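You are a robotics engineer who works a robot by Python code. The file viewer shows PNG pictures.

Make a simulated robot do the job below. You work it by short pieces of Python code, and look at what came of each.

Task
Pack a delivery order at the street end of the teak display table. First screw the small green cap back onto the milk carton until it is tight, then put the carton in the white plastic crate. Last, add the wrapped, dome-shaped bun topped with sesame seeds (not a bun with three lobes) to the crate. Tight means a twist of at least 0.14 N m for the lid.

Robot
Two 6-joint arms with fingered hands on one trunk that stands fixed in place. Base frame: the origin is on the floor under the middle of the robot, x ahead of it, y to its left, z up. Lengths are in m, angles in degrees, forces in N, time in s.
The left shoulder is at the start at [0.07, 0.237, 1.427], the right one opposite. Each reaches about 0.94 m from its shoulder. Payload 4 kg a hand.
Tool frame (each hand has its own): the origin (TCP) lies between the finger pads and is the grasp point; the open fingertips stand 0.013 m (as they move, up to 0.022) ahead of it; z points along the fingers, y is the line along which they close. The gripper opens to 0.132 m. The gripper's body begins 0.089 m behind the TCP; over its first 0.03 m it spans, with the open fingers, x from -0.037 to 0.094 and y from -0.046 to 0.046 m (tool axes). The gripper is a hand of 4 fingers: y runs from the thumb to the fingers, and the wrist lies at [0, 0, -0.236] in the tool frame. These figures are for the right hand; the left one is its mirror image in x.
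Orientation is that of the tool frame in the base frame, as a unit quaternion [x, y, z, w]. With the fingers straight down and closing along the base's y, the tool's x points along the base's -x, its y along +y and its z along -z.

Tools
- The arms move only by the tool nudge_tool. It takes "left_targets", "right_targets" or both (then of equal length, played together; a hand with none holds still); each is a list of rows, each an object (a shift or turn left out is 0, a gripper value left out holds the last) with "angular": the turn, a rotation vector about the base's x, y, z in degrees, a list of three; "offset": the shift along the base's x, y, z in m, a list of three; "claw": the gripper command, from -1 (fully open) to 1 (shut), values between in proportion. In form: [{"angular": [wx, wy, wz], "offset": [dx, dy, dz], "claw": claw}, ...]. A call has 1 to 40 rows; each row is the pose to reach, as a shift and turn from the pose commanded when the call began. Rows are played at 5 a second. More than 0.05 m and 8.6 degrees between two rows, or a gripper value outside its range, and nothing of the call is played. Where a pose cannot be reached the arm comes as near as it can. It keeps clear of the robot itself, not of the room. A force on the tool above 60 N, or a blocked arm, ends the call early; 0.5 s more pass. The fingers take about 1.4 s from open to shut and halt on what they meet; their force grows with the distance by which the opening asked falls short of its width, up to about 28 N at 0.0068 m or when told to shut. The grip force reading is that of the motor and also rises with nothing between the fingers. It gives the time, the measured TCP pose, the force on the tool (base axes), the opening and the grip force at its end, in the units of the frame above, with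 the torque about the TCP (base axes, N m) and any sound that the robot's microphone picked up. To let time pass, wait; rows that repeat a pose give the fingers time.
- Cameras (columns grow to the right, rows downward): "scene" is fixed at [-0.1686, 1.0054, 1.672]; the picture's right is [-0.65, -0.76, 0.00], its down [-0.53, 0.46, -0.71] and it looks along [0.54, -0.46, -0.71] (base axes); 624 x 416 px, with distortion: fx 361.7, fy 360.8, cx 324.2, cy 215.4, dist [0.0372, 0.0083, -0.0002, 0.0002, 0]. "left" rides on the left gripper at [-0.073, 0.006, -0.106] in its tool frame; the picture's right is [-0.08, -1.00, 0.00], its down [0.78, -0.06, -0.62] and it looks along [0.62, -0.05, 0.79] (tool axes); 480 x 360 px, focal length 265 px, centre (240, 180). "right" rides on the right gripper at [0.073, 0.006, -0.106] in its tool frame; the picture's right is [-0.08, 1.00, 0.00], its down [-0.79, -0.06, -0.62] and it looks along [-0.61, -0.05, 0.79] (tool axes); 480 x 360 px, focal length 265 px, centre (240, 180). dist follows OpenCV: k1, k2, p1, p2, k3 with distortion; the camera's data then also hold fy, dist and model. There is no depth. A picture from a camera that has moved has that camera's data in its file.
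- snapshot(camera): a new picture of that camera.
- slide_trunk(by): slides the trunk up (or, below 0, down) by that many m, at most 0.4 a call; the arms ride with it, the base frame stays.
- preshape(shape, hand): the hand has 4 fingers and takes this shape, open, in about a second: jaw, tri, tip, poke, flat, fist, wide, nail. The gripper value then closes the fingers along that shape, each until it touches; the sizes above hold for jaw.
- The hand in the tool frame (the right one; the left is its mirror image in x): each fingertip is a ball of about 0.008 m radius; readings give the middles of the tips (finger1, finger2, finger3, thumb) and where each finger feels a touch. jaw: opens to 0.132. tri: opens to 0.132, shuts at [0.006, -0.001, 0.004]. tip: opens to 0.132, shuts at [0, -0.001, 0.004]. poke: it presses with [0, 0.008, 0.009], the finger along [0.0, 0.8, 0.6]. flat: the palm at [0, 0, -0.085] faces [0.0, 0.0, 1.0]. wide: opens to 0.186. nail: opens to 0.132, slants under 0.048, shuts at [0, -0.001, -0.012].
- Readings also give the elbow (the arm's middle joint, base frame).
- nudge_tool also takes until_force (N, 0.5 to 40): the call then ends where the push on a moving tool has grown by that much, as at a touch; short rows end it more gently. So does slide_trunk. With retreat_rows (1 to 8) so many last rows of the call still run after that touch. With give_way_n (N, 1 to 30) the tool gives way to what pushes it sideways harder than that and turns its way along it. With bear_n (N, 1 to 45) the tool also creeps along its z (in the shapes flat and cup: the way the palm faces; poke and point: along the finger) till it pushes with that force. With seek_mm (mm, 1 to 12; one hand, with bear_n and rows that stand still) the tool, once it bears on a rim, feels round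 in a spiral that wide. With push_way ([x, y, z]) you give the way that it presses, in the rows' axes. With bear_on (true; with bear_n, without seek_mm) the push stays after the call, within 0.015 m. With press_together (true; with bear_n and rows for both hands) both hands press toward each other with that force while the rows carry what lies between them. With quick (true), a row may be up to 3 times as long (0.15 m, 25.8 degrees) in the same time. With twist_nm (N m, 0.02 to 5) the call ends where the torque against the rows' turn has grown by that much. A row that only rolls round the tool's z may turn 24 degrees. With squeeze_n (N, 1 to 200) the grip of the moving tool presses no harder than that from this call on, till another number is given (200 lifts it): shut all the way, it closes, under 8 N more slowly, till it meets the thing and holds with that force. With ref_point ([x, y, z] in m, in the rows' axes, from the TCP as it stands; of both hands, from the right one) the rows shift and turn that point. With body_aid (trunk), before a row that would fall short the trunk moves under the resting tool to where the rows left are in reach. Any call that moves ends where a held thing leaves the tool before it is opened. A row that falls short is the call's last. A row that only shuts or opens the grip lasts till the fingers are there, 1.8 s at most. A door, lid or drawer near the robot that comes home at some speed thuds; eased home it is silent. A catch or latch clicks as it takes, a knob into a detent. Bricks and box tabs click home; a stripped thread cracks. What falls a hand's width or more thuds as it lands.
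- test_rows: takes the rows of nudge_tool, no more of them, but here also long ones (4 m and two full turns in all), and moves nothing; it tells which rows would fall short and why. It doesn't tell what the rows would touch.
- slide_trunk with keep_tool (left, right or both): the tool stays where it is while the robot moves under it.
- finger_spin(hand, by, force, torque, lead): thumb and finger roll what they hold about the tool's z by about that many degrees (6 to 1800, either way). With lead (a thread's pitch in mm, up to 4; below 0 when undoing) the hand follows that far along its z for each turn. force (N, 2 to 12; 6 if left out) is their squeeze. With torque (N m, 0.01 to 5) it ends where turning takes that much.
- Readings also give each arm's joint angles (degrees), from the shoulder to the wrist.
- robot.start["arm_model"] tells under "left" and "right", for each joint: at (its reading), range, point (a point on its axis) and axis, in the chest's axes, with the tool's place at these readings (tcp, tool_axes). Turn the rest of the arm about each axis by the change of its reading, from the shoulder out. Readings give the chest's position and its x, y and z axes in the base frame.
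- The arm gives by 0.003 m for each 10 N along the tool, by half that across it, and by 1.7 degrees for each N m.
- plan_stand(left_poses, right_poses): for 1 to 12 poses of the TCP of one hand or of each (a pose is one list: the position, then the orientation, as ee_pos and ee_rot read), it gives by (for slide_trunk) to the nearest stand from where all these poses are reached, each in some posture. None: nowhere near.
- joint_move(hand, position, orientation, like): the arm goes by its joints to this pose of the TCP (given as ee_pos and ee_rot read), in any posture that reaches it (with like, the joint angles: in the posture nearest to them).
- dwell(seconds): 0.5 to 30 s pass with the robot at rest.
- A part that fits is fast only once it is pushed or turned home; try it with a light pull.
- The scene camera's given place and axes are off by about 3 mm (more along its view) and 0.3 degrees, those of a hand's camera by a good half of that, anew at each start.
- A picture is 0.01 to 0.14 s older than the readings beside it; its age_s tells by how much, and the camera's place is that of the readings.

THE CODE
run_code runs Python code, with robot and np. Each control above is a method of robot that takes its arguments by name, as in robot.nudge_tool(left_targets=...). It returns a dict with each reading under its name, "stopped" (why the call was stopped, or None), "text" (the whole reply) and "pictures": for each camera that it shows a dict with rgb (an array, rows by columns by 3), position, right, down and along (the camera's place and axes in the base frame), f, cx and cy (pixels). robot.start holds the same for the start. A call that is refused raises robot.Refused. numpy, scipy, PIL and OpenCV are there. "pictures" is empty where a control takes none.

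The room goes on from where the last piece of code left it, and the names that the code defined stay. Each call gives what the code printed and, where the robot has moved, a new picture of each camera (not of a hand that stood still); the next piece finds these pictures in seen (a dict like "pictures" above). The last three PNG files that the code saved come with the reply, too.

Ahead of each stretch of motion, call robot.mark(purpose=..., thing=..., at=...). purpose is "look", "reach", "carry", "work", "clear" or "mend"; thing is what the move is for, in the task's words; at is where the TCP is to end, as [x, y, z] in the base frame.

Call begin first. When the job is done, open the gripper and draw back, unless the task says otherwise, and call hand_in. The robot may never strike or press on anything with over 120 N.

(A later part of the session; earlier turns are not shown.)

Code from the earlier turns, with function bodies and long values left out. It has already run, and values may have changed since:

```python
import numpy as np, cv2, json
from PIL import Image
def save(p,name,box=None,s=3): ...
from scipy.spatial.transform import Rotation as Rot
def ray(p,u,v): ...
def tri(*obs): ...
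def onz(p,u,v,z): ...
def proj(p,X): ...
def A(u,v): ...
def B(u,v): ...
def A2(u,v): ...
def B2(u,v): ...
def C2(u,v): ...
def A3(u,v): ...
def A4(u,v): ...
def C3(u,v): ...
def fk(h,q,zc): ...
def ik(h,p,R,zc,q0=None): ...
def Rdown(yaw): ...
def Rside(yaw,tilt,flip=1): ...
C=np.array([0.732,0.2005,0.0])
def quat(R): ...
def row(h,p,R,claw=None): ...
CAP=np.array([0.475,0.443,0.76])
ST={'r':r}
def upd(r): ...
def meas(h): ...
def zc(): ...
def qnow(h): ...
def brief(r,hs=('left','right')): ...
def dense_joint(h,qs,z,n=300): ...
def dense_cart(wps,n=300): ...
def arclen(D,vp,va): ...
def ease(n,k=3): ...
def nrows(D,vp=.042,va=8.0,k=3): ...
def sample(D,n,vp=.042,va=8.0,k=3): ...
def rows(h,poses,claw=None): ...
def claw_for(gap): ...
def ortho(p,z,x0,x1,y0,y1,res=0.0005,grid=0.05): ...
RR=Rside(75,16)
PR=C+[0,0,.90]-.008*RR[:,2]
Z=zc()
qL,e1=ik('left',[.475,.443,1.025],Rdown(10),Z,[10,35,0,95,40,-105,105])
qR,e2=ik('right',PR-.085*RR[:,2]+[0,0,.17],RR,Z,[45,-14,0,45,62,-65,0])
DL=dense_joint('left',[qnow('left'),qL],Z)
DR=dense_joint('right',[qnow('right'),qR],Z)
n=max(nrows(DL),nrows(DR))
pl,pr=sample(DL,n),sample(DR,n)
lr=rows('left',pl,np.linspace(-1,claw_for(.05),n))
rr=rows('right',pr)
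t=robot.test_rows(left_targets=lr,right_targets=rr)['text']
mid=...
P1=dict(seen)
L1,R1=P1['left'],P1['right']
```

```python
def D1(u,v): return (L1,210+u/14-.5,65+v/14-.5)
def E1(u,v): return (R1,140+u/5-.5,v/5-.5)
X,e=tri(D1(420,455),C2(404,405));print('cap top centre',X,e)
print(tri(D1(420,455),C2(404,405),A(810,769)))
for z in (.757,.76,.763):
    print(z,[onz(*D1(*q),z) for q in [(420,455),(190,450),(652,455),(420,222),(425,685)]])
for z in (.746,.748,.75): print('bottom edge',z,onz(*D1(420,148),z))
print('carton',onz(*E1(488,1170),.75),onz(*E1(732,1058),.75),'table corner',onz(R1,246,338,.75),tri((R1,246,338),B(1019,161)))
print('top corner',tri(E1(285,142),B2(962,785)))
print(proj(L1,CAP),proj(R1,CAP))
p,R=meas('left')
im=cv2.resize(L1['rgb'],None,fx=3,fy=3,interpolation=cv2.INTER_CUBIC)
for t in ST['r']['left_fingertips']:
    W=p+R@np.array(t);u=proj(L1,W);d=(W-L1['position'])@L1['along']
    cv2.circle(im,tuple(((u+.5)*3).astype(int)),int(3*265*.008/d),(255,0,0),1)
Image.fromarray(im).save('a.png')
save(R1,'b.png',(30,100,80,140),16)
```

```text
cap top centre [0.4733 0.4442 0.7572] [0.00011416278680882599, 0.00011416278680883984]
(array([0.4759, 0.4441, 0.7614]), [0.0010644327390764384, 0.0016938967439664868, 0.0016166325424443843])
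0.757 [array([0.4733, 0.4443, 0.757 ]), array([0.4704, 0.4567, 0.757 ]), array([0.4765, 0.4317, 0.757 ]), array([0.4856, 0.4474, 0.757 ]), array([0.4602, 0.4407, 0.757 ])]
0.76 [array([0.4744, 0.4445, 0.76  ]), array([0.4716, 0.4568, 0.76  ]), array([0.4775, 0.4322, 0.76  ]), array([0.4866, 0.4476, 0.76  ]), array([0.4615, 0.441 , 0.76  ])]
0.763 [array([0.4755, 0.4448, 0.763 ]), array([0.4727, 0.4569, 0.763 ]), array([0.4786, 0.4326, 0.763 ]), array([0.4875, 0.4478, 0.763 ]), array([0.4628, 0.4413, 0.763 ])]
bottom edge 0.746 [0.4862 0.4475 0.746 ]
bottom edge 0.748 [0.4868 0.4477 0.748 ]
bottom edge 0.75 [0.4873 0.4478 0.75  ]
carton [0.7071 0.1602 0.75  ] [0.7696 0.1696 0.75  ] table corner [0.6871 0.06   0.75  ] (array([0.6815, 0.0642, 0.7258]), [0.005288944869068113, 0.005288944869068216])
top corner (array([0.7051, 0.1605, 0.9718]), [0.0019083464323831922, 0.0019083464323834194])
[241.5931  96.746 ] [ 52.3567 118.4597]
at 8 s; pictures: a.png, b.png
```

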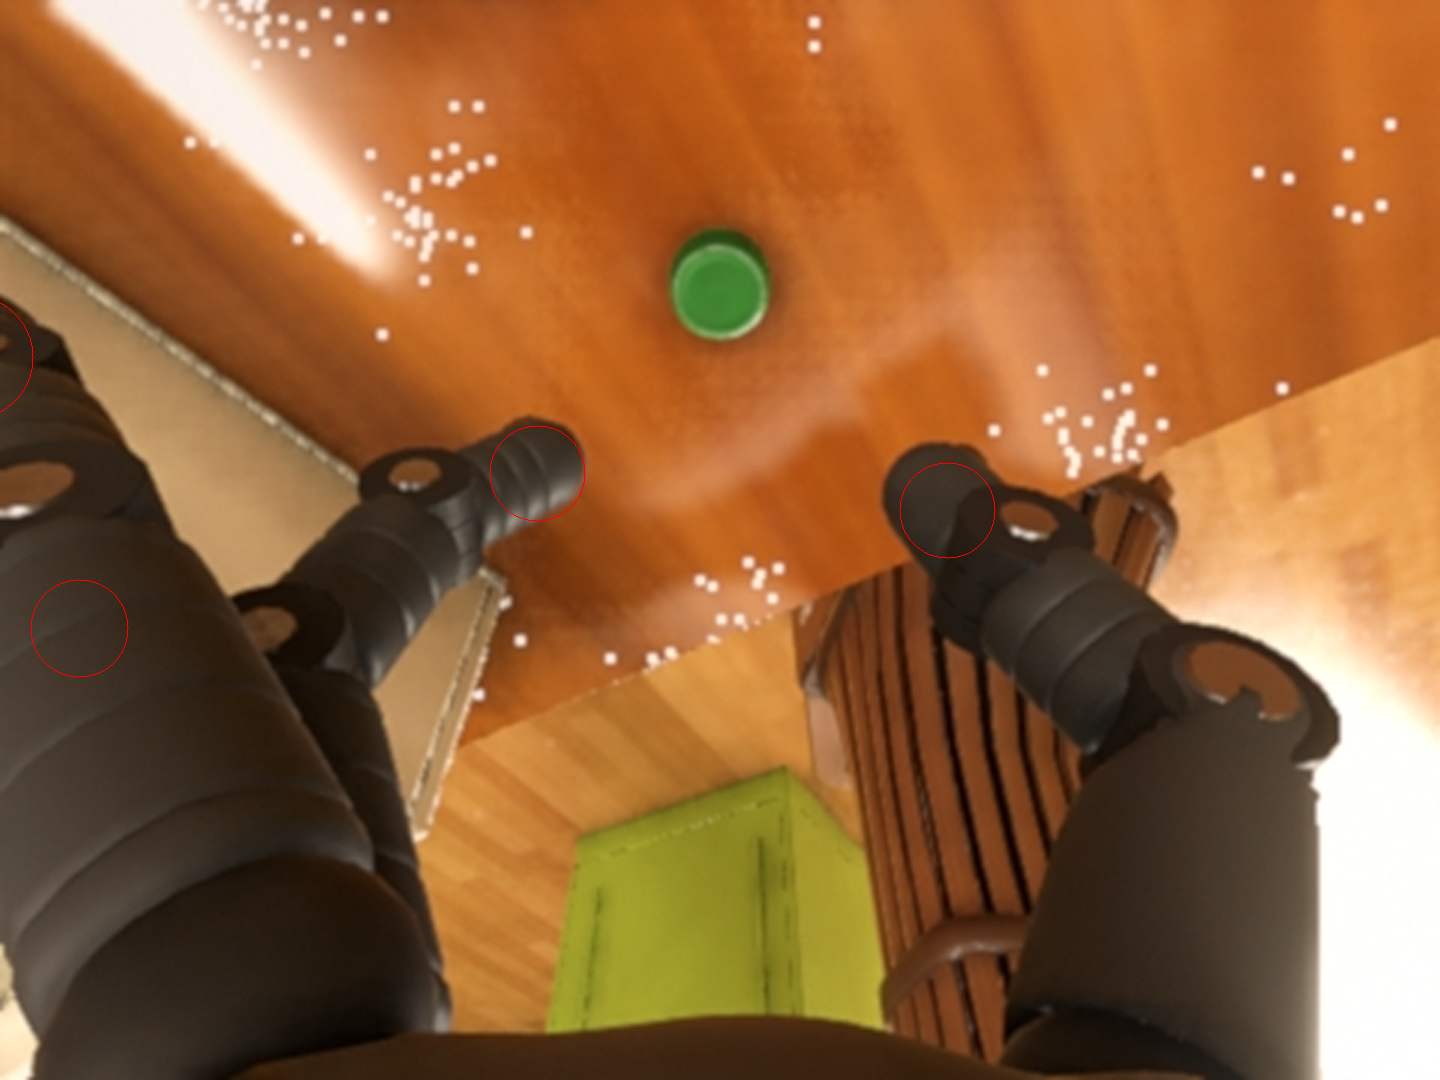

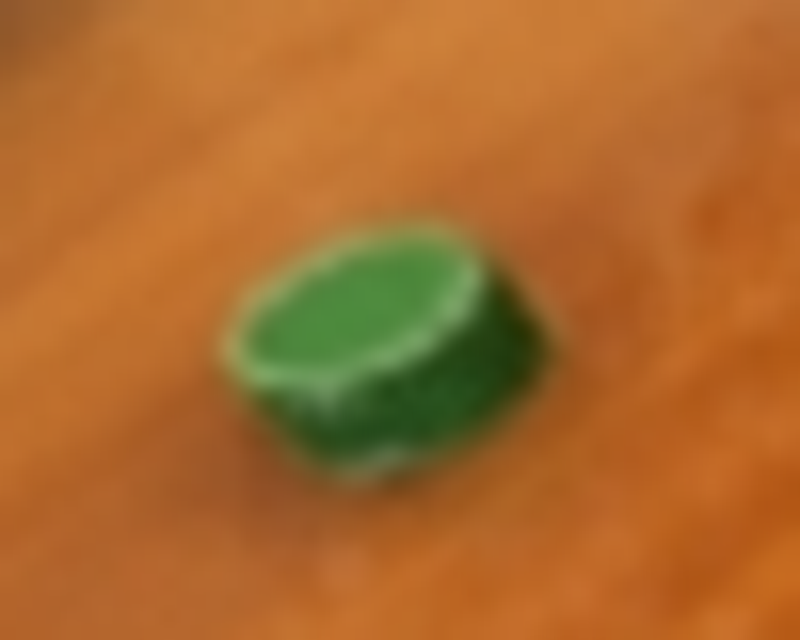

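```python
print(tri(D1(420,455),(R1,30+352/16-.5,100+305/16-.5)))
C=np.array([0.7328,0.1995,0]);CAP=np.array([0.4745,0.4443,0.76])
PR=C+[0,0,.90]-.008*RR[:,2]+.001*RR[:,1]
RL=Rdown(10)
cmd={'left':pl[-1],'right':pr[-1]}
cur={h:(cmd[h][0]+(np.array([-.0011,-.0017,-.1682])),cmd[h][1]) for h in cmd}
print({h:cur[h][0]-meas(h)[0] for h in cur})
cur={h:meas(h) for h in cur}
pt=np.array([CAP[0],CAP[1],.771])+.0013*RL[:,1]
DL=dense_cart([cur['left'],(pt+[0,0,.03],RL),(pt,RL)]);DR=dense_cart([cur['right'],(PR,RR)])
n=max(nrows(DL,.02),nrows(DR,.02));pl,pr=sample(DL,n),sample(DR,n)
lr=rows('left',pl,np.linspace(claw_for(.049),claw_for(.042),n));rr=rows('right',pr)
t=robot.test_rows(left_targets=lr,right_targets=rr)['text'];print(n,t)
if 'every row is in reach' in t:
    robot.mark(purpose='reach',thing='small green cap (left hand) and milk carton (right hand)',at=[0.4743,0.4456,0.762])
    r=upd(robot.nudge_tool(left_targets=lr,right_targets=rr));brief(r);print(pt,PR)
```

```text
(array([0.4736, 0.4443, 0.7592]), [0.000522620238219416, 0.0005226202382195984])
{'left': array([-0.0017, -0.0004,  0.0026]), 'right': array([-0.0011, -0.0013, -0.0002])}
7 every row is in reach
left fingertips at the last pose, as now bent (base frame): [[0.479, 0.55, 0.781], [0.469, 0.479, 0.766], [0.434, 0.544, 0.783], [0.481, 0.412, 0.768]]
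right fingertips at the last pose, as now bent (base frame): [[0.807, 0.184, 0.922], [0.805, 0.178, 0.9], [0.803, 0.171, 0.878], [0.661, 0.215, 0.901]]
clock: 9.7
left_ee_pos: [0.4745, 0.4474, 0.7708]
left_ee_rot: [-0.086, 0.996, -0.002, 0.003]
left_force: [0.1, 0.7, -0.2]
left_torque: [0.01, 0.02, 0.02]
left_finger_gap: 0.0402
left_grip_force: 0.0
left_shape: tip
left_fingertips: [[-0.0233, 0.0994, -0.0088], [-0.0005, 0.0279, 0.0058], [0.0235, 0.1021, -0.0119], [0.0009, -0.03, 0.0038]]
left_joint angles: [6.1, 36.0, 0.0, 94.9, 36.5, -99.8, 102.8]
right_ee_pos: [0.7326, 0.1913, 0.9003]
right_ee_rot: [0.632, 0.487, 0.478, -0.367]
right_force: [-0.7, -0.3, -0.1]
right_torque: [-0.02, -0.01, 0.0]
right_finger_gap: 0.1319
right_grip_force: 0.1
right_shape: jaw
right_fingertips: [[0.0228, 0.0742, 0.0049], [0.0001, 0.0736, 0.0056], [-0.0237, 0.0733, 0.0049], [0.0002, -0.0752, 0.0036]]
right_joint angles: [56.3, -17.5, 0.0, 15.5, 72.1, -55.0, -9.7]
left joints allow a turn about the tool's z of: [270.0, -70.0]
right joints allow a turn about the tool's z of: [180.0, -160.0]
chest position: [0.0006, 0.0008, 1.2565]
stopped: None
[0.4743 0.4456 0.771 ] [0.7318 0.1918 0.9022]
at 10 s; pictures: scene, right, left
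```

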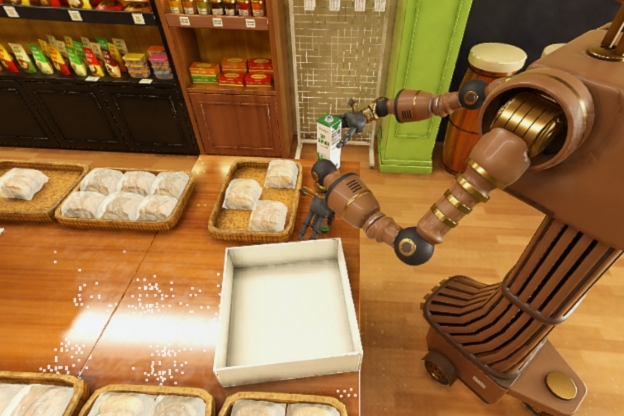

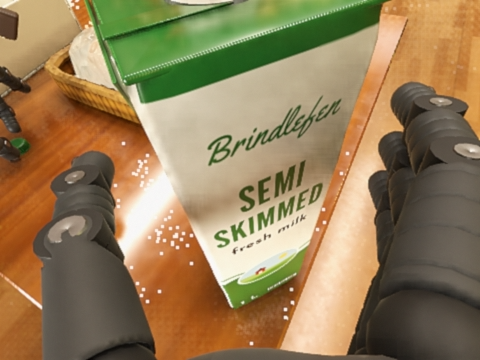

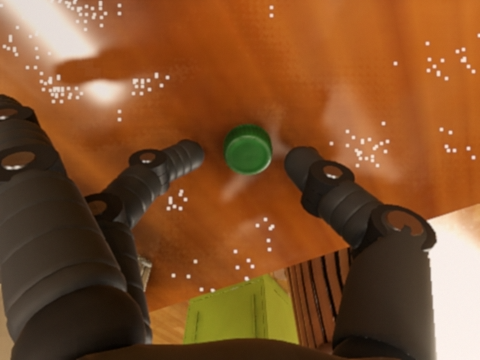

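```python
P2=dict(seen);L2,R2=P2['left'],P2['right']
save(L2,'a.png',(160,110,330,200),8)
def fitcap(p,guess,z,rad=.0128):
    pass
save(L2,'b.png',(215,115,285,185),14)
save(R2,'c.png',(0,60,80,180),9)
```

```text
at 10 s; pictures: a.png, b.png, c.png
```

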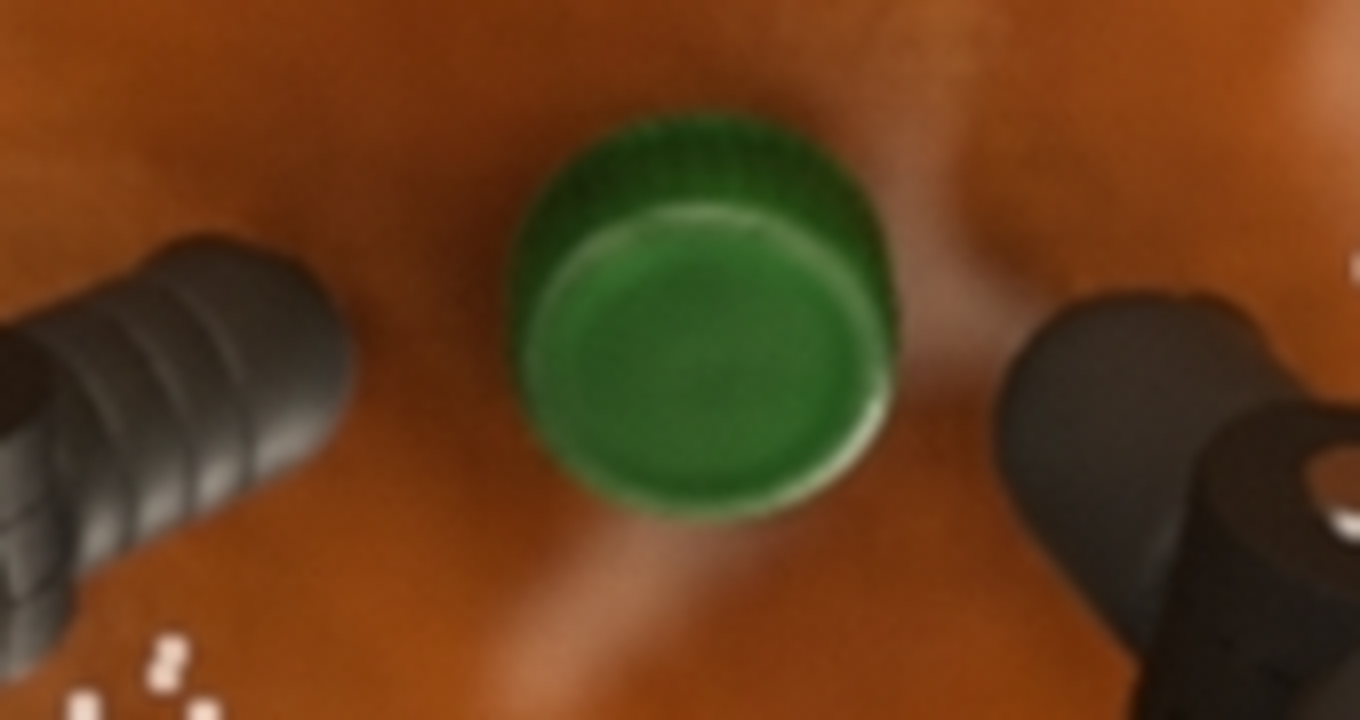

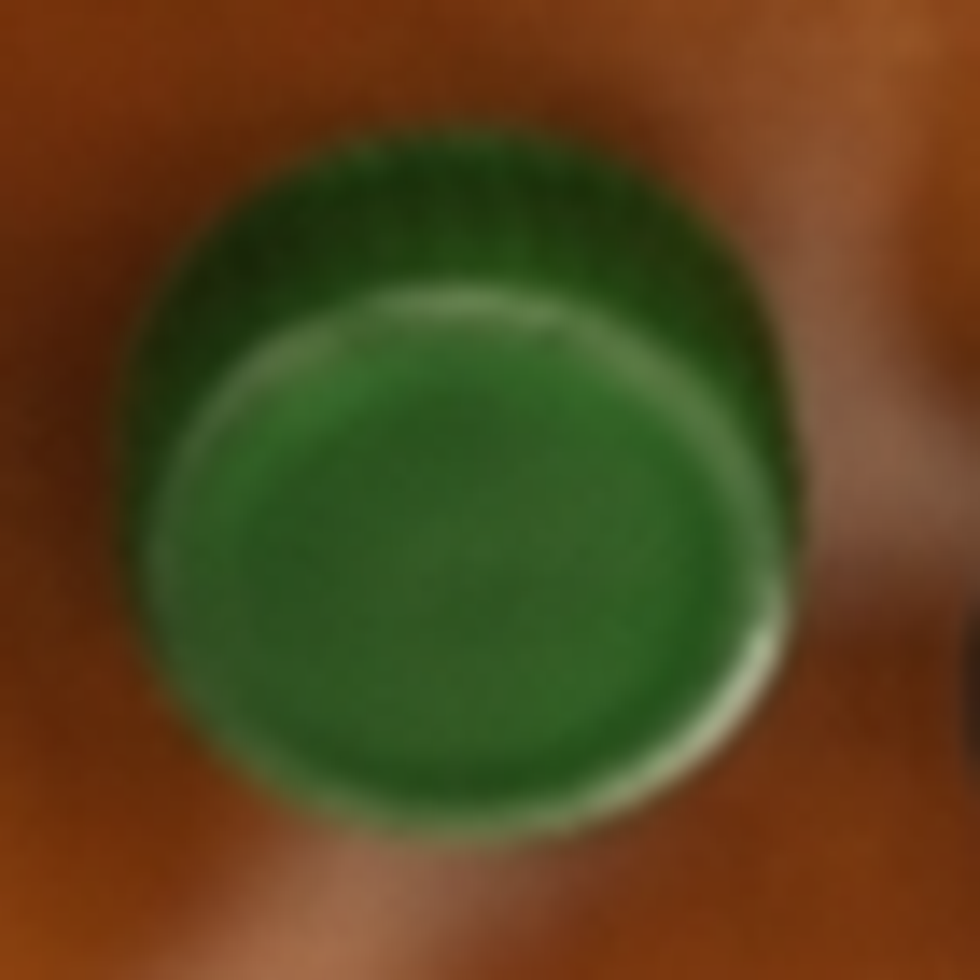

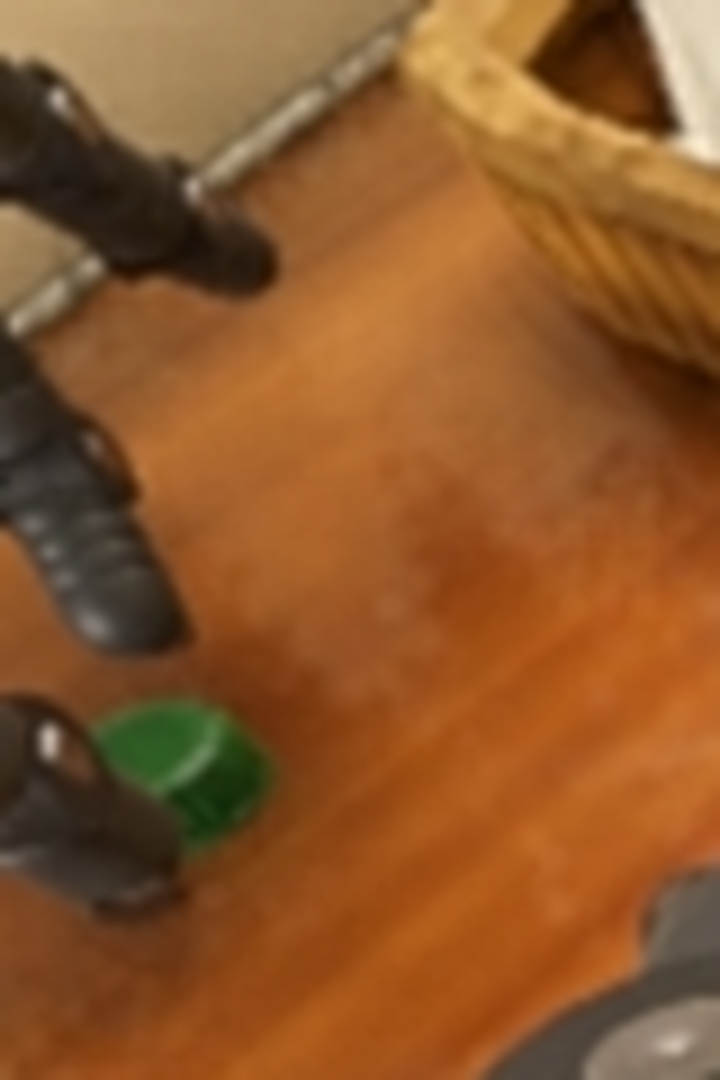

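```python
def F2(u,v): return (L2,215+u/14-.5,115+v/14-.5)
print(tri(F2(465,565),D1(420,455)),tri(F2(465,565),D1(420,455),C2(404,405)))
p,R=meas('left')
for z in (.757,.759,.761):
    pts=[onz(*F2(*q),z) for q in [(140,560),(790,575),(460,285),(465,842)]]
    c=(pts[2]+pts[3])/2
    print(z,c,'diam',np.linalg.norm(pts[0]-pts[1]),np.linalg.norm(pts[2]-pts[3]),'tool',R.T@(c-p),R.T@((pts[0]+pts[1])/2-p))
for z in (.746,.748,.75): print(z,R.T@(onz(*F2(465,122),z)-p), 'width',np.linalg.norm(onz(*F2(112,470),z+.005)-onz(*F2(806,490),z+.005)))
def G2(u,v): return (L2,160+u/8-.5,110+v/8-.5)
print('finger tip',R.T@(onz(*G2(355,350),p[2]-.0058)-p),'thumb tip',R.T@(onz(*G2(995,410),p[2]-.0038)-p))
```

```text
(array([0.4743, 0.4443, 0.7594]), [0.0002216018235349789, 0.00022160182353483945]) (array([0.4735, 0.444 , 0.7578]), [0.00026297883213294293, 0.000326181183868233, 8.509426359904817e-05])
0.757 [0.4723 0.4435 0.757 ] diam 0.0248985415346625 0.025210739045545126 tool [ 0.0029 -0.0034  0.0138] [ 0.0024 -0.0035  0.0138]
0.759 [0.4735 0.4439 0.759 ] diam 0.024483911367557357 0.02479090991905806 tool [ 0.0016 -0.0032  0.0118] [ 0.0011 -0.0033  0.0118]
0.761 [0.4748 0.4443 0.761 ] diam 0.024069281200452226 0.0243710807925711 tool [ 0.0003 -0.0031  0.0098] [-0.0002 -0.0031  0.0098]
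0.746 [-0.0107 -0.0024  0.0249] width 0.027449148187008696
0.748 [-0.0117 -0.0023  0.0229] width 0.02701379294217106
0.75 [-0.0126 -0.0022  0.0209] width 0.0265784376973335
finger tip [-0.0021  0.0191  0.0057] thumb tip [-0.002  -0.0209  0.0039]
at 10 s; pictures: none, as the robot has not moved
```

```python
d=R@np.array([.0012,-.002,0]);d[2]=0
robot.mark(purpose='reach',thing='small green cap',at=[0.4737,0.4452,0.762])
lr=[{'offset':(d+[0,0,-z]).tolist()} for z in (.004,.007,.009,.0105,.012,.0135)]
r=upd(robot.nudge_tool(left_targets=lr,until_force=2.5));brief(r,('left',))
```

```text
clock: 10.8
left_ee_pos: [0.4727, 0.4451, 0.7642]
left_ee_rot: [-0.087, 0.996, -0.002, 0.003]
left_force: [-1.2, -0.1, 0.6]
left_torque: [0.02, 0.05, 0.01]
left_finger_gap: 0.0416
left_grip_force: 0.1
left_shape: tip
left_fingertips: [[-0.0229, 0.0981, -0.0075], [-0.0004, 0.0292, 0.0057], [0.0236, 0.1017, -0.0129], [0.0004, -0.0306, 0.0039]]
left_touch: [-, [0.0006, 0.0283, 0.0138], -, -]
left_joint angles: [5.9, 35.2, 0.0, 94.4, 35.7, -99.3, 102.5]
left joints allow a turn about the tool's z of: [270.0, -70.0]
chest position: [0.0005, 0.0008, 1.2565]
stopped in row 3 (left hand): the force on the tool changed by as much as was asked; the commanded pose now lies on the row's line, as far along as the tool got
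stopped: stopped in row 3 (left hand): the force on the tool changed by as much as was asked; the commanded pose now lies on the row's line, as far along as the tool got
at 11 s; pictures: scene, left
```

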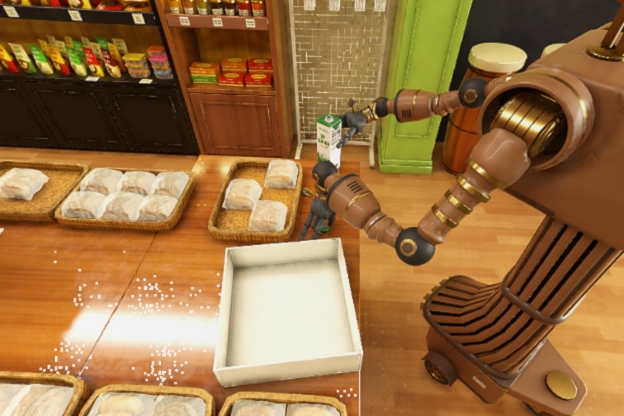

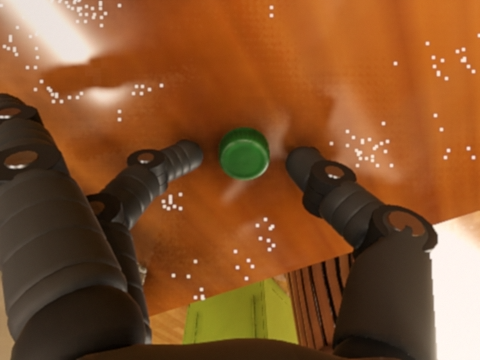

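```python
L3=seen['left'];p,R=meas('left')
def overlay_circles(pic,circles,box,s,name,balls=()):
    im=np.array(Image.fromarray(pic['rgb']).crop(box).resize(((box[2]-box[0])*s,(box[3]-box[1])*s),Image.LANCZOS))
    for c,rad,col in circles:
        for a in np.linspace(0,2*np.pi,48,endpoint=False):
            u=(proj(pic,np.array(c)+rad*np.array([np.cos(a),np.sin(a),0]))+.5-box[:2])*s
            cv2.circle(im,tuple(u.round().astype(int)),1,col,-1)
    for W in balls:
        u=(proj(pic,W)+.5-box[:2])*s;d=(W-pic['position'])@pic['along']
        cv2.circle(im,tuple(u.round().astype(int)),int(s*265*.008/d),(255,255,0),1)
    Image.fromarray(im).save(name)
c=p+R@np.array([0,-.001,0])
overlay_circles(L3,[([c[0],c[1],.750],.013,(255,0,0)),([c[0],c[1],.7615],.012,(0,255,255))],(160,110,330,200),8,'a.png',[p+R@np.array(t) for t in ST['r']['left_fingertips']])
```

```text
at 11 s; pictures: a.png
```

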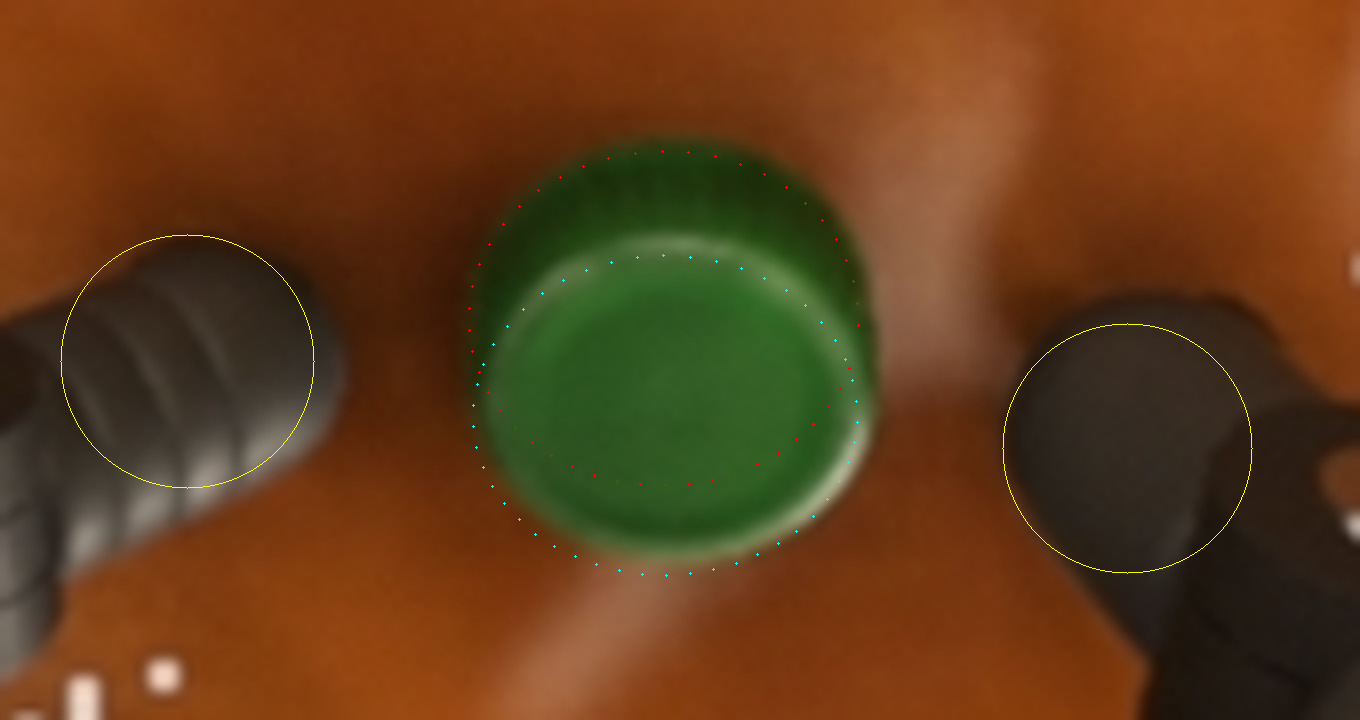

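```python
robot.mark(purpose='reach',thing='small green cap',at=[0.4727,0.4451,0.7642])
r=upd(robot.nudge_tool(left_targets=[{'claw':1.0}],squeeze_n=8));brief(r,('left',))
robot.mark(purpose='reach',thing='milk carton (hold it still)',at=[0.7326,0.1913,0.9003])
r=upd(robot.nudge_tool(right_targets=[{'claw':c} for c in (-.7,-.5,-.35,-.22,-.1)]+[{'claw':1.0}],squeeze_n=18));brief(r)
```

```text
clock: 11.6
left_ee_pos: [0.4729, 0.4449, 0.7643]
left_ee_rot: [-0.086, 0.996, -0.003, 0.003]
left_force: [0.2, -1.4, 1.0]
left_mean force: [-0.27, -0.12, 1.33]
left_torque: [-0.03, 0.0, -0.02]
left_finger_gap: 0.0271
left_grip_force: 0.2
left_shape: tip
left_fingertips: [[-0.0232, 0.1022, -0.0108], [-0.0002, 0.0212, 0.0052], [0.0236, 0.1017, -0.0129], [0.0003, -0.024, 0.0039]]
left_touch: [-, -, -, [0.0013, -0.0268, 0.0163]]
left_joint angles: [5.9, 35.2, 0.0, 94.4, 35.8, -99.3, 102.5]
left joints allow a turn about the tool's z of: [270.0, -70.0]
chest position: [0.0005, 0.0006, 1.2565]
stopped: None
clock: 16.2
left_ee_pos: [0.4727, 0.4452, 0.7644]
left_ee_rot: [-0.086, 0.996, -0.003, 0.003]
left_force: [0.2, -0.5, 1.4]
left_mean force: [0.11, -0.1, 1.53]
left_torque: [-0.05, 0.04, 0.01]
left_finger_gap: 0.0222
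left_grip_force: 4.0
left_shape: tip
left_fingertips: [[-0.023, 0.0879, -0.0013], [0.0007, 0.0189, 0.005], [0.0233, 0.0866, -0.0011], [-0.0004, -0.0213, 0.0037]]
left_touch: [-, [0.0015, 0.0133, 0.005], -, [0.0009, -0.0156, 0.0067]]
left_joint angles: [5.9, 35.3, 0.0, 94.4, 35.8, -99.3, 102.5]
right_ee_pos: [0.7323, 0.1917, 0.8998]
right_ee_rot: [0.633, 0.488, 0.477, -0.366]
right_force: [-2.5, 0.8, -0.2]
right_mean force: [-0.4, 0.15, 0.01]
right_torque: [-0.07, -0.04, 0.08]
right_finger_gap: 0.0684
right_grip_force: 18.3
right_shape: jaw
right_fingertips: [[0.0228, 0.0405, 0.0043], [0.0, 0.0419, 0.0049], [-0.0224, 0.042, 0.0051], [-0.0004, -0.0446, 0.0039]]
right_touch: [[0.022, 0.0342, 0.0033], [-0.0012, 0.0373, 0.0026], [-0.0223, 0.0359, 0.0071], [0.0009, -0.0392, 0.0057]]
right_joint angles: [57.2, -17.5, 0.0, 13.6, 72.9, -54.7, -10.8]
right joints allow a turn about the tool's z of: [190.0, -160.0]
chest position: [0.0003, 0.0009, 1.2565]
stopped: None
at 16 s; pictures: scene, right, left
```

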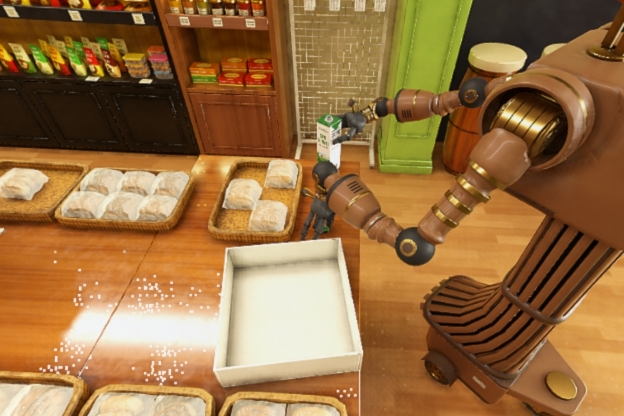

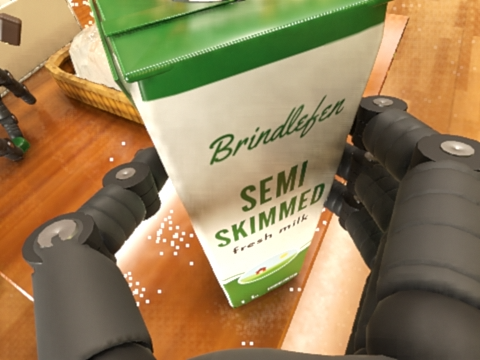

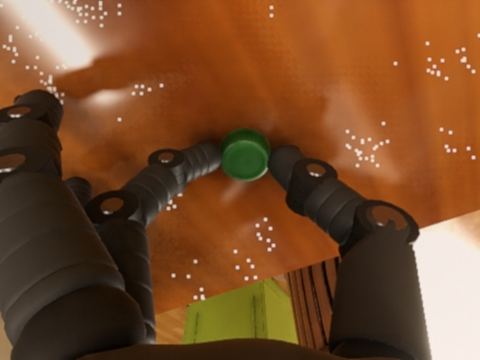

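```python
L4=seen['left'];pose4=meas('left')
def tilted(p,yaw,t):
    a=np.arctan2(p[1]-.237,p[0]-.07);ax=np.array([np.sin(a),-np.cos(a),0])
    return Rot.from_rotvec(ax*np.radians(t)).as_matrix()@Rdown(yaw)
cur={h:meas(h) for h in ('left','right')};Z=zc()
W=[cur['left']]+[(np.array(p),tilted(p,10,t)) for p,t in [((.474,.444,.795),0),((.52,.40,.91),4),((.615,.31,1.005),11),((.675,.252,1.024),7),((.715,.212,1.02),3)]]
DL=dense_cart(W);n=nrows(DL,.038);pl=sample(DL,n,.038)
q=qnow('left')
for p_,R_ in pl:
    q,e=ik('left',p_,R_,Z,q);print(p_,q.round(1),round(e,4))
lr=rows('left',pl)
t=robot.test_rows(left_targets=lr)['text'];print(n,t)
```

```text
[0.4728 0.4451 0.7732] [   5.8   36.     0.    95.9   36.8 -100.3  103.5] 0.0
[0.474  0.444  0.7947] [   6.8   37.2    0.    98.    38.1 -103.2  105. ] 0.0
[0.4802 0.4381 0.8276] [   8.6   38.4    0.   101.5   39.6 -106.6  107.3] 0.0
[0.493  0.4258 0.861 ] [  12.4   37.1    0.   103.9   38.8 -111.4  108.6] 0.0
[0.5091 0.4104 0.8917] [  16.3   35.     0.   105.4   37.4 -115.   109.3] 0.0034
[0.5268 0.3935 0.9206] [  18.7   34.4    0.   107.3   38.2 -115.   110.8] 0.0144
[0.5466 0.3748 0.947 ] [  21.7   32.4    0.   108.2   37.6 -115.   111.4] 0.0239
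[0.5682 0.3544 0.9705] [  25.1   29.     0.   108.    35.1 -115.   110.9] 0.0328
[0.5916 0.3323 0.9906] [  28.8   23.9    0.   106.5   30.  -115.   109. ] 0.0396
[0.6167 0.3084 1.0058] [  33.1   16.7    0.   103.2   21.  -115.   105.3] 0.0423
[0.6428 0.2833 1.0172] [  39.     9.2    0.    95.7   11.3 -115.   101.7] 0.0469
[0.6695 0.2574 1.0238] [  46.1    3.     0.    84.9    3.1 -115.    99.8] 0.0431
[0.6938 0.2334 1.0234] [  54.1   -0.5    0.    70.8   -0.5 -115.   100.1] 0.0326
[0.7089 0.2182 1.0214] [  59.4   -2.1    0.    61.1   -1.3 -115.   101.1] 0.0216
[0.715 0.212 1.02 ] [  61.1   -2.6    0.    57.9   -1.5 -115.   101.6] 0.016
15 left hand would fall short: row 5, 6, 7, 8, 9, 10, 11, 12, 13, 14, 15 (row 5: joint 5 at its end (1 is at the shoulder); short by 0.007 m and 0.0 degrees; the last pose is in reach with the trunk moved by 0.05 m; with body_aid the robot looks for a place from which the rows are in reach)
left fingertips at the last pose, as now bent (base frame): [[0.723, 0.302, 1.023], [0.713, 0.23, 1.015], [0.678, 0.293, 1.019], [0.72, 0.191, 1.016]]
at 16 s; pictures: scene
```

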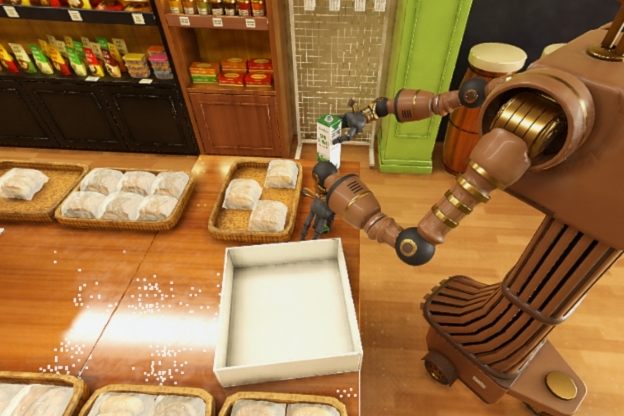

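```python
W=[cur['left']]+[(np.array(p),Rdown(10)) for p in [(.476,.443,.797),(.555,.42,.872),(.665,.365,.945),(.722,.295,1.002),(.735,.228,1.018)]]
DL=dense_cart(W);n=nrows(DL,.038);pl=sample(DL,n,.038)
q=qnow('left')
for p_,R_ in pl:
    q,e=ik('left',p_,R_,Z,q);print(p_,q.round(1),round(e,4))
lr=rows('left',pl)
t=robot.test_rows(left_targets=lr+[row('left',C+[0,0,1.008],Rdown(10)),row('left',C+[0,0,.99],Rdown(10))])['text'];print(n,t)
```

```text
[0.473  0.4448 0.7732] [   5.8   36.     0.    95.9   36.7 -100.3  103.5] 0.0
[0.4755 0.4433 0.7944] [   7.1   36.9    0.    97.8   37.8 -103.3  104.8] 0.0
[0.4912 0.4382 0.8235] [  11.3   36.     0.    98.1   37.3 -107.9  105. ] 0.0
[0.5197 0.4306 0.847 ] [  17.9   32.5    0.    95.1   33.5 -112.2  102.9] 0.0
[0.5498 0.4218 0.868 ] [  24.3   28.8    0.    91.    29.1 -115.   100.6] 0.0008
[0.5791 0.4109 0.8892] [  29.3   26.1    0.    87.4   26.2 -115.    99.1] 0.0088
[0.6093 0.3978 0.908 ] [  35.1   22.4    0.    82.1   21.6 -115.    97.1] 0.0132
[0.6387 0.3826 0.926 ] [  41.6   18.4    0.    75.4   16.3 -115.    95.2] 0.0139
[0.6656 0.3645 0.9455] [  48.1   14.7    0.    68.1   11.5 -115.    94.2] 0.0122
[0.6889 0.344  0.9669] [  54.3   11.4    0.    61.2    7.6 -115.    94.1] 0.0096
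[0.7092 0.3199 0.9878] [  59.6    8.3    0.    55.4    4.7 -115.    94.8] 0.0054
[0.7238 0.2894 1.0041] [  63.2    5.     0.    51.7    2.5 -115.    96.6] 0.0017
[0.7316 0.2576 1.0133] [  65.1    1.9    0.    49.7    0.9 -114.8   98.6] 0.0
[0.7344 0.2367 1.017 ] [  66.    -0.1    0.    48.5   -0.  -114.5  100.1] 0.0
[0.735 0.228 1.018] [  66.3   -0.9    0.    48.1   -0.4 -114.5  100.7] 0.0
15 left hand would fall short: row 6, 7, 8, 9, 10, 11, 12, 13, 14, 15, 16, 17 (row 6: joint 5 at its end (1 is at the shoulder); short by 0.029 m and 0.0 degrees; another posture of the arm reaches the last pose; with body_aid the robot looks for a place from which the rows are in reach)
left fingertips at the last pose, as now bent (base frame): [[0.741, 0.29, 0.992], [0.73, 0.218, 0.985], [0.696, 0.281, 0.992], [0.737, 0.178, 0.986]]
at 16 s; pictures: scene
```

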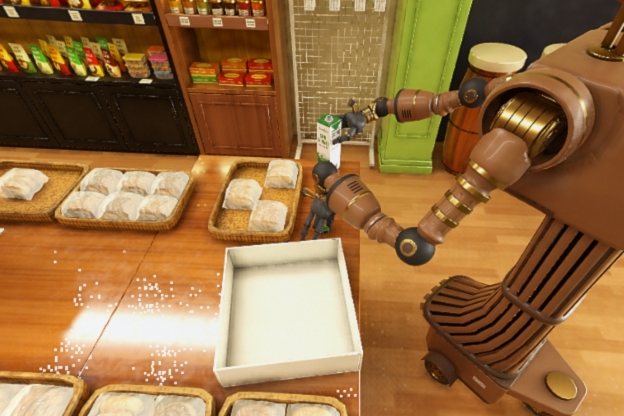

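```python
q0=ik('left',*cur['left'],Z,qnow('left'))[0]
q1=ik('left',[.478,.443,.803],Rdown(10),Z,q0)[0]
q2=ik('left',[.728,.29,1.003],Rdown(10),Z,[63,5,0,50,2,-113,97])[0]
q3=ik('left',[.738,.226,1.017],Rdown(10),Z,q2)[0]
print(q2,q3)
DL=dense_joint('left',[q0,q1,q2,q3],Z);n=nrows(DL,.038);pl=sample(DL,n,.038)
q=qnow('left')
for p_,R_ in pl:
    q,e=ik('left',p_,R_,Z,q);print(p_,R_[:,2].round(2),q.round(1),round(e,4))
lr=rows('left',pl)
t=robot.test_rows(left_targets=lr+[row('left',C+[0,0,1.008],Rdown(10)),row('left',C+[0,0,.99],Rdown(10))])['text'];print(n,t)
```

```text
[  63.7645    5.0191    0.       50.4645    2.4305 -114.3255   96.4936] [  66.9513   -1.0709    0.       46.5949   -0.4572 -113.5777  100.7998]
[0.4735 0.4446 0.773 ] [ 0. -0. -1.] [   5.9   35.9    0.    95.8   36.7 -100.3  103.4] 0.0
[0.4749 0.4432 0.7939] [-0. -0. -1.] [   7.1   36.9    0.    97.7   37.8 -103.3  104.8] 0.0
[0.4938 0.4447 0.8206] [ 0.02  0.   -1.  ] [  10.9   36.8    0.    97.6   37.6 -106.1  105. ] 0.0
[0.5227 0.4489 0.8435] [ 0.04  0.01 -1.  ] [  16.6   35.2    0.    94.5   35.4 -108.1  104.2] 0.0
[0.5539 0.4514 0.8635] [ 0.05  0.01 -1.  ] [  22.8   32.8    0.    90.    32.  -109.7  103.2] 0.0
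[0.5857 0.449  0.8824] [ 0.06  0.01 -1.  ] [  29.3   29.7    0.    84.6   28.  -111.   102. ] 0.0
[0.6166 0.4402 0.9009] [ 0.06  0.   -1.  ] [  35.8   26.3    0.    78.8   23.6 -112.1  100.7] 0.0
[0.6448 0.4248 0.9194] [ 0.06 -0.   -1.  ] [  42.    22.6    0.    72.9   19.2 -112.8   99.5] 0.0
[0.6692 0.4039 0.9379] [ 0.05 -0.01 -1.  ] [  47.7   19.     0.    67.3   15.  -113.4   98.5] 0.0
[0.6897 0.3788 0.956 ] [ 0.03 -0.01 -1.  ] [  52.7   15.3    0.    62.2   11.2 -113.8   97.7] 0.0
[0.7063 0.3507 0.9735] [ 0.02 -0.01 -1.  ] [  57.1   11.7    0.    57.6    7.8 -114.1   97. ] 0.0
[0.7193 0.3199 0.9898] [ 0.01 -0.01 -1.  ] [  60.9    8.2    0.    53.6    4.8 -114.3   96.6] 0.0
[0.7287 0.287  1.0041] [-0.  0. -1.] [  64.     4.7    0.    50.2    2.2 -114.3   96.5] 0.0
[0.7345 0.255  1.0117] [-0.  0. -1.] [  65.7    1.6    0.    48.1    0.7 -114.    98.5] 0.0
[0.7371 0.2345 1.0154] [-0. -0. -1.] [  66.6   -0.3    0.    47.1   -0.1 -113.7  100.2] 0.0
[0.738 0.226 1.017] [ 0. -0. -1.] [  67.    -1.1    0.    46.6   -0.5 -113.6  100.8] 0.0
16 every row is in reach
left fingertips at the last pose, as now bent (base frame): [[0.741, 0.29, 0.992], [0.73, 0.218, 0.985], [0.696, 0.281, 0.992], [0.737, 0.178, 0.986]]
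at 16 s; pictures: scene
```

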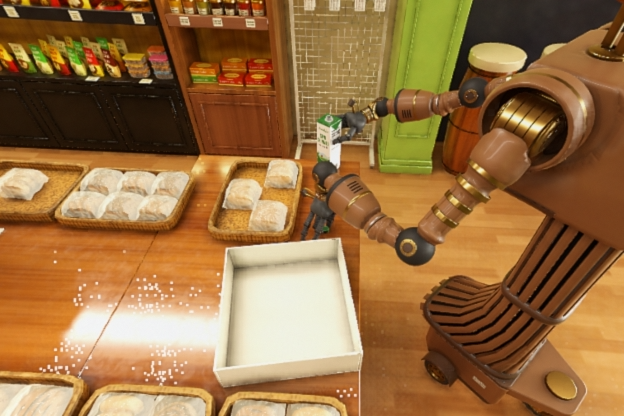

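```python
q3=ik('left',[.7345,.249,1.013],Rdown(10),Z,q2)[0]
DL=dense_joint('left',[q0,q1,q2,q3],Z);n=nrows(DL,.038);pl=sample(DL,n,.038)
lr=rows('left',pl)
t=robot.test_rows(left_targets=lr)['text'];print(n,t)
if 'every row is in reach' in t:
    robot.mark(purpose='carry',thing='small green cap',at=[0.7328,0.2,1.0])
    r=upd(robot.nudge_tool(left_targets=lr));brief(r)
```

```text
16 every row is in reach
left fingertips at the last pose, as now bent (base frame): [[0.742, 0.339, 1.015], [0.732, 0.267, 1.008], [0.697, 0.33, 1.015], [0.739, 0.228, 1.009]]
clock: 19.8
left_ee_pos: [0.7357, 0.248, 1.0148]
left_ee_rot: [-0.088, 0.996, 0.003, 0.0]
left_force: [-1.4, -0.1, 0.1]
left_torque: [-0.02, -0.01, 0.02]
left_finger_gap: 0.0215
left_grip_force: 4.3
left_shape: tip
left_fingertips: [[-0.0229, 0.0868, -0.0011], [0.0007, 0.0189, 0.005], [0.0243, 0.0859, -0.0011], [-0.0004, -0.0213, 0.0037]]
left_touch: [-, [0.0014, 0.0132, 0.0046], -, [0.0014, -0.014, 0.004]]
left_joint angles: [66.3, 1.0, 0.0, 47.6, 0.1, -113.9, 99.3]
right_ee_pos: [0.7326, 0.1917, 0.8998]
right_ee_rot: [0.633, 0.488, 0.476, -0.367]
right_force: [-2.5, 2.0, 1.8]
right_torque: [-0.04, 0.01, -0.01]
right_finger_gap: 0.0683
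right_grip_force: 18.6
right_shape: jaw
right_fingertips: [[0.0227, 0.0397, 0.0058], [0.0, 0.0419, 0.0049], [-0.0223, 0.0406, 0.0056], [-0.0004, -0.0446, 0.0039]]
right_touch: [[0.0225, 0.0339, 0.0033], [-0.0011, 0.0357, 0.0022], [-0.0224, 0.0366, 0.0068], [0.0013, -0.0394, 0.006]]
right_joint angles: [57.4, -17.5, 0.0, 13.2, 73.0, -54.6, -10.9]
left joints allow a turn about the tool's z of: [270.0, -70.0]
chest position: [0.0004, 0.0009, 1.2565]
stopped: None
at 20 s; pictures: scene, left
```

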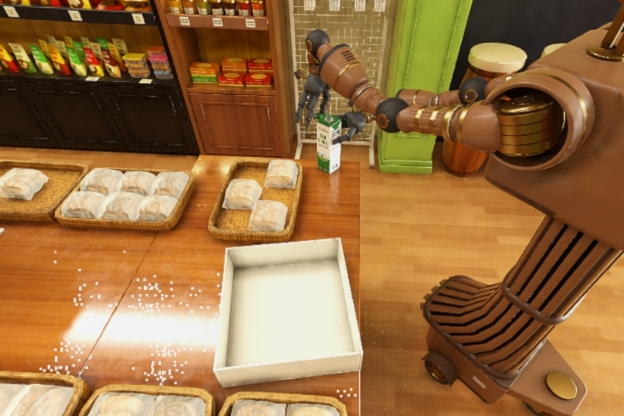

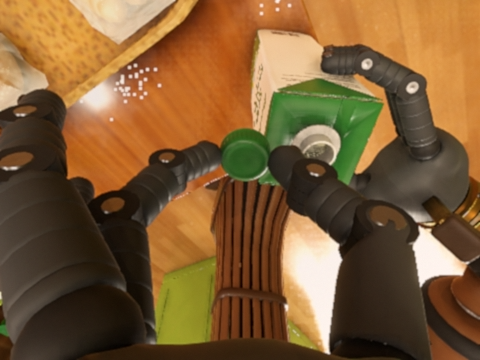

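```python
L5=seen['left'];pose5=meas('left')
save(L5,'a.png',(280,110,355,185),14)
a=Image.fromarray(L4['rgb']).crop((205,115,290,195)).resize((850,800),Image.LANCZOS);b=Image.fromarray(L5['rgb']).crop((205,115,290,195)).resize((850,800),Image.LANCZOS)
Image.fromarray(np.hstack([a,b])).save('b.png')
R5=robot.snapshot(camera='right')['pictures']['right']
save(R5,'c.png',(80,0,400,120),4)
```

```text
at 20 s; pictures: a.png, b.png, c.png
```

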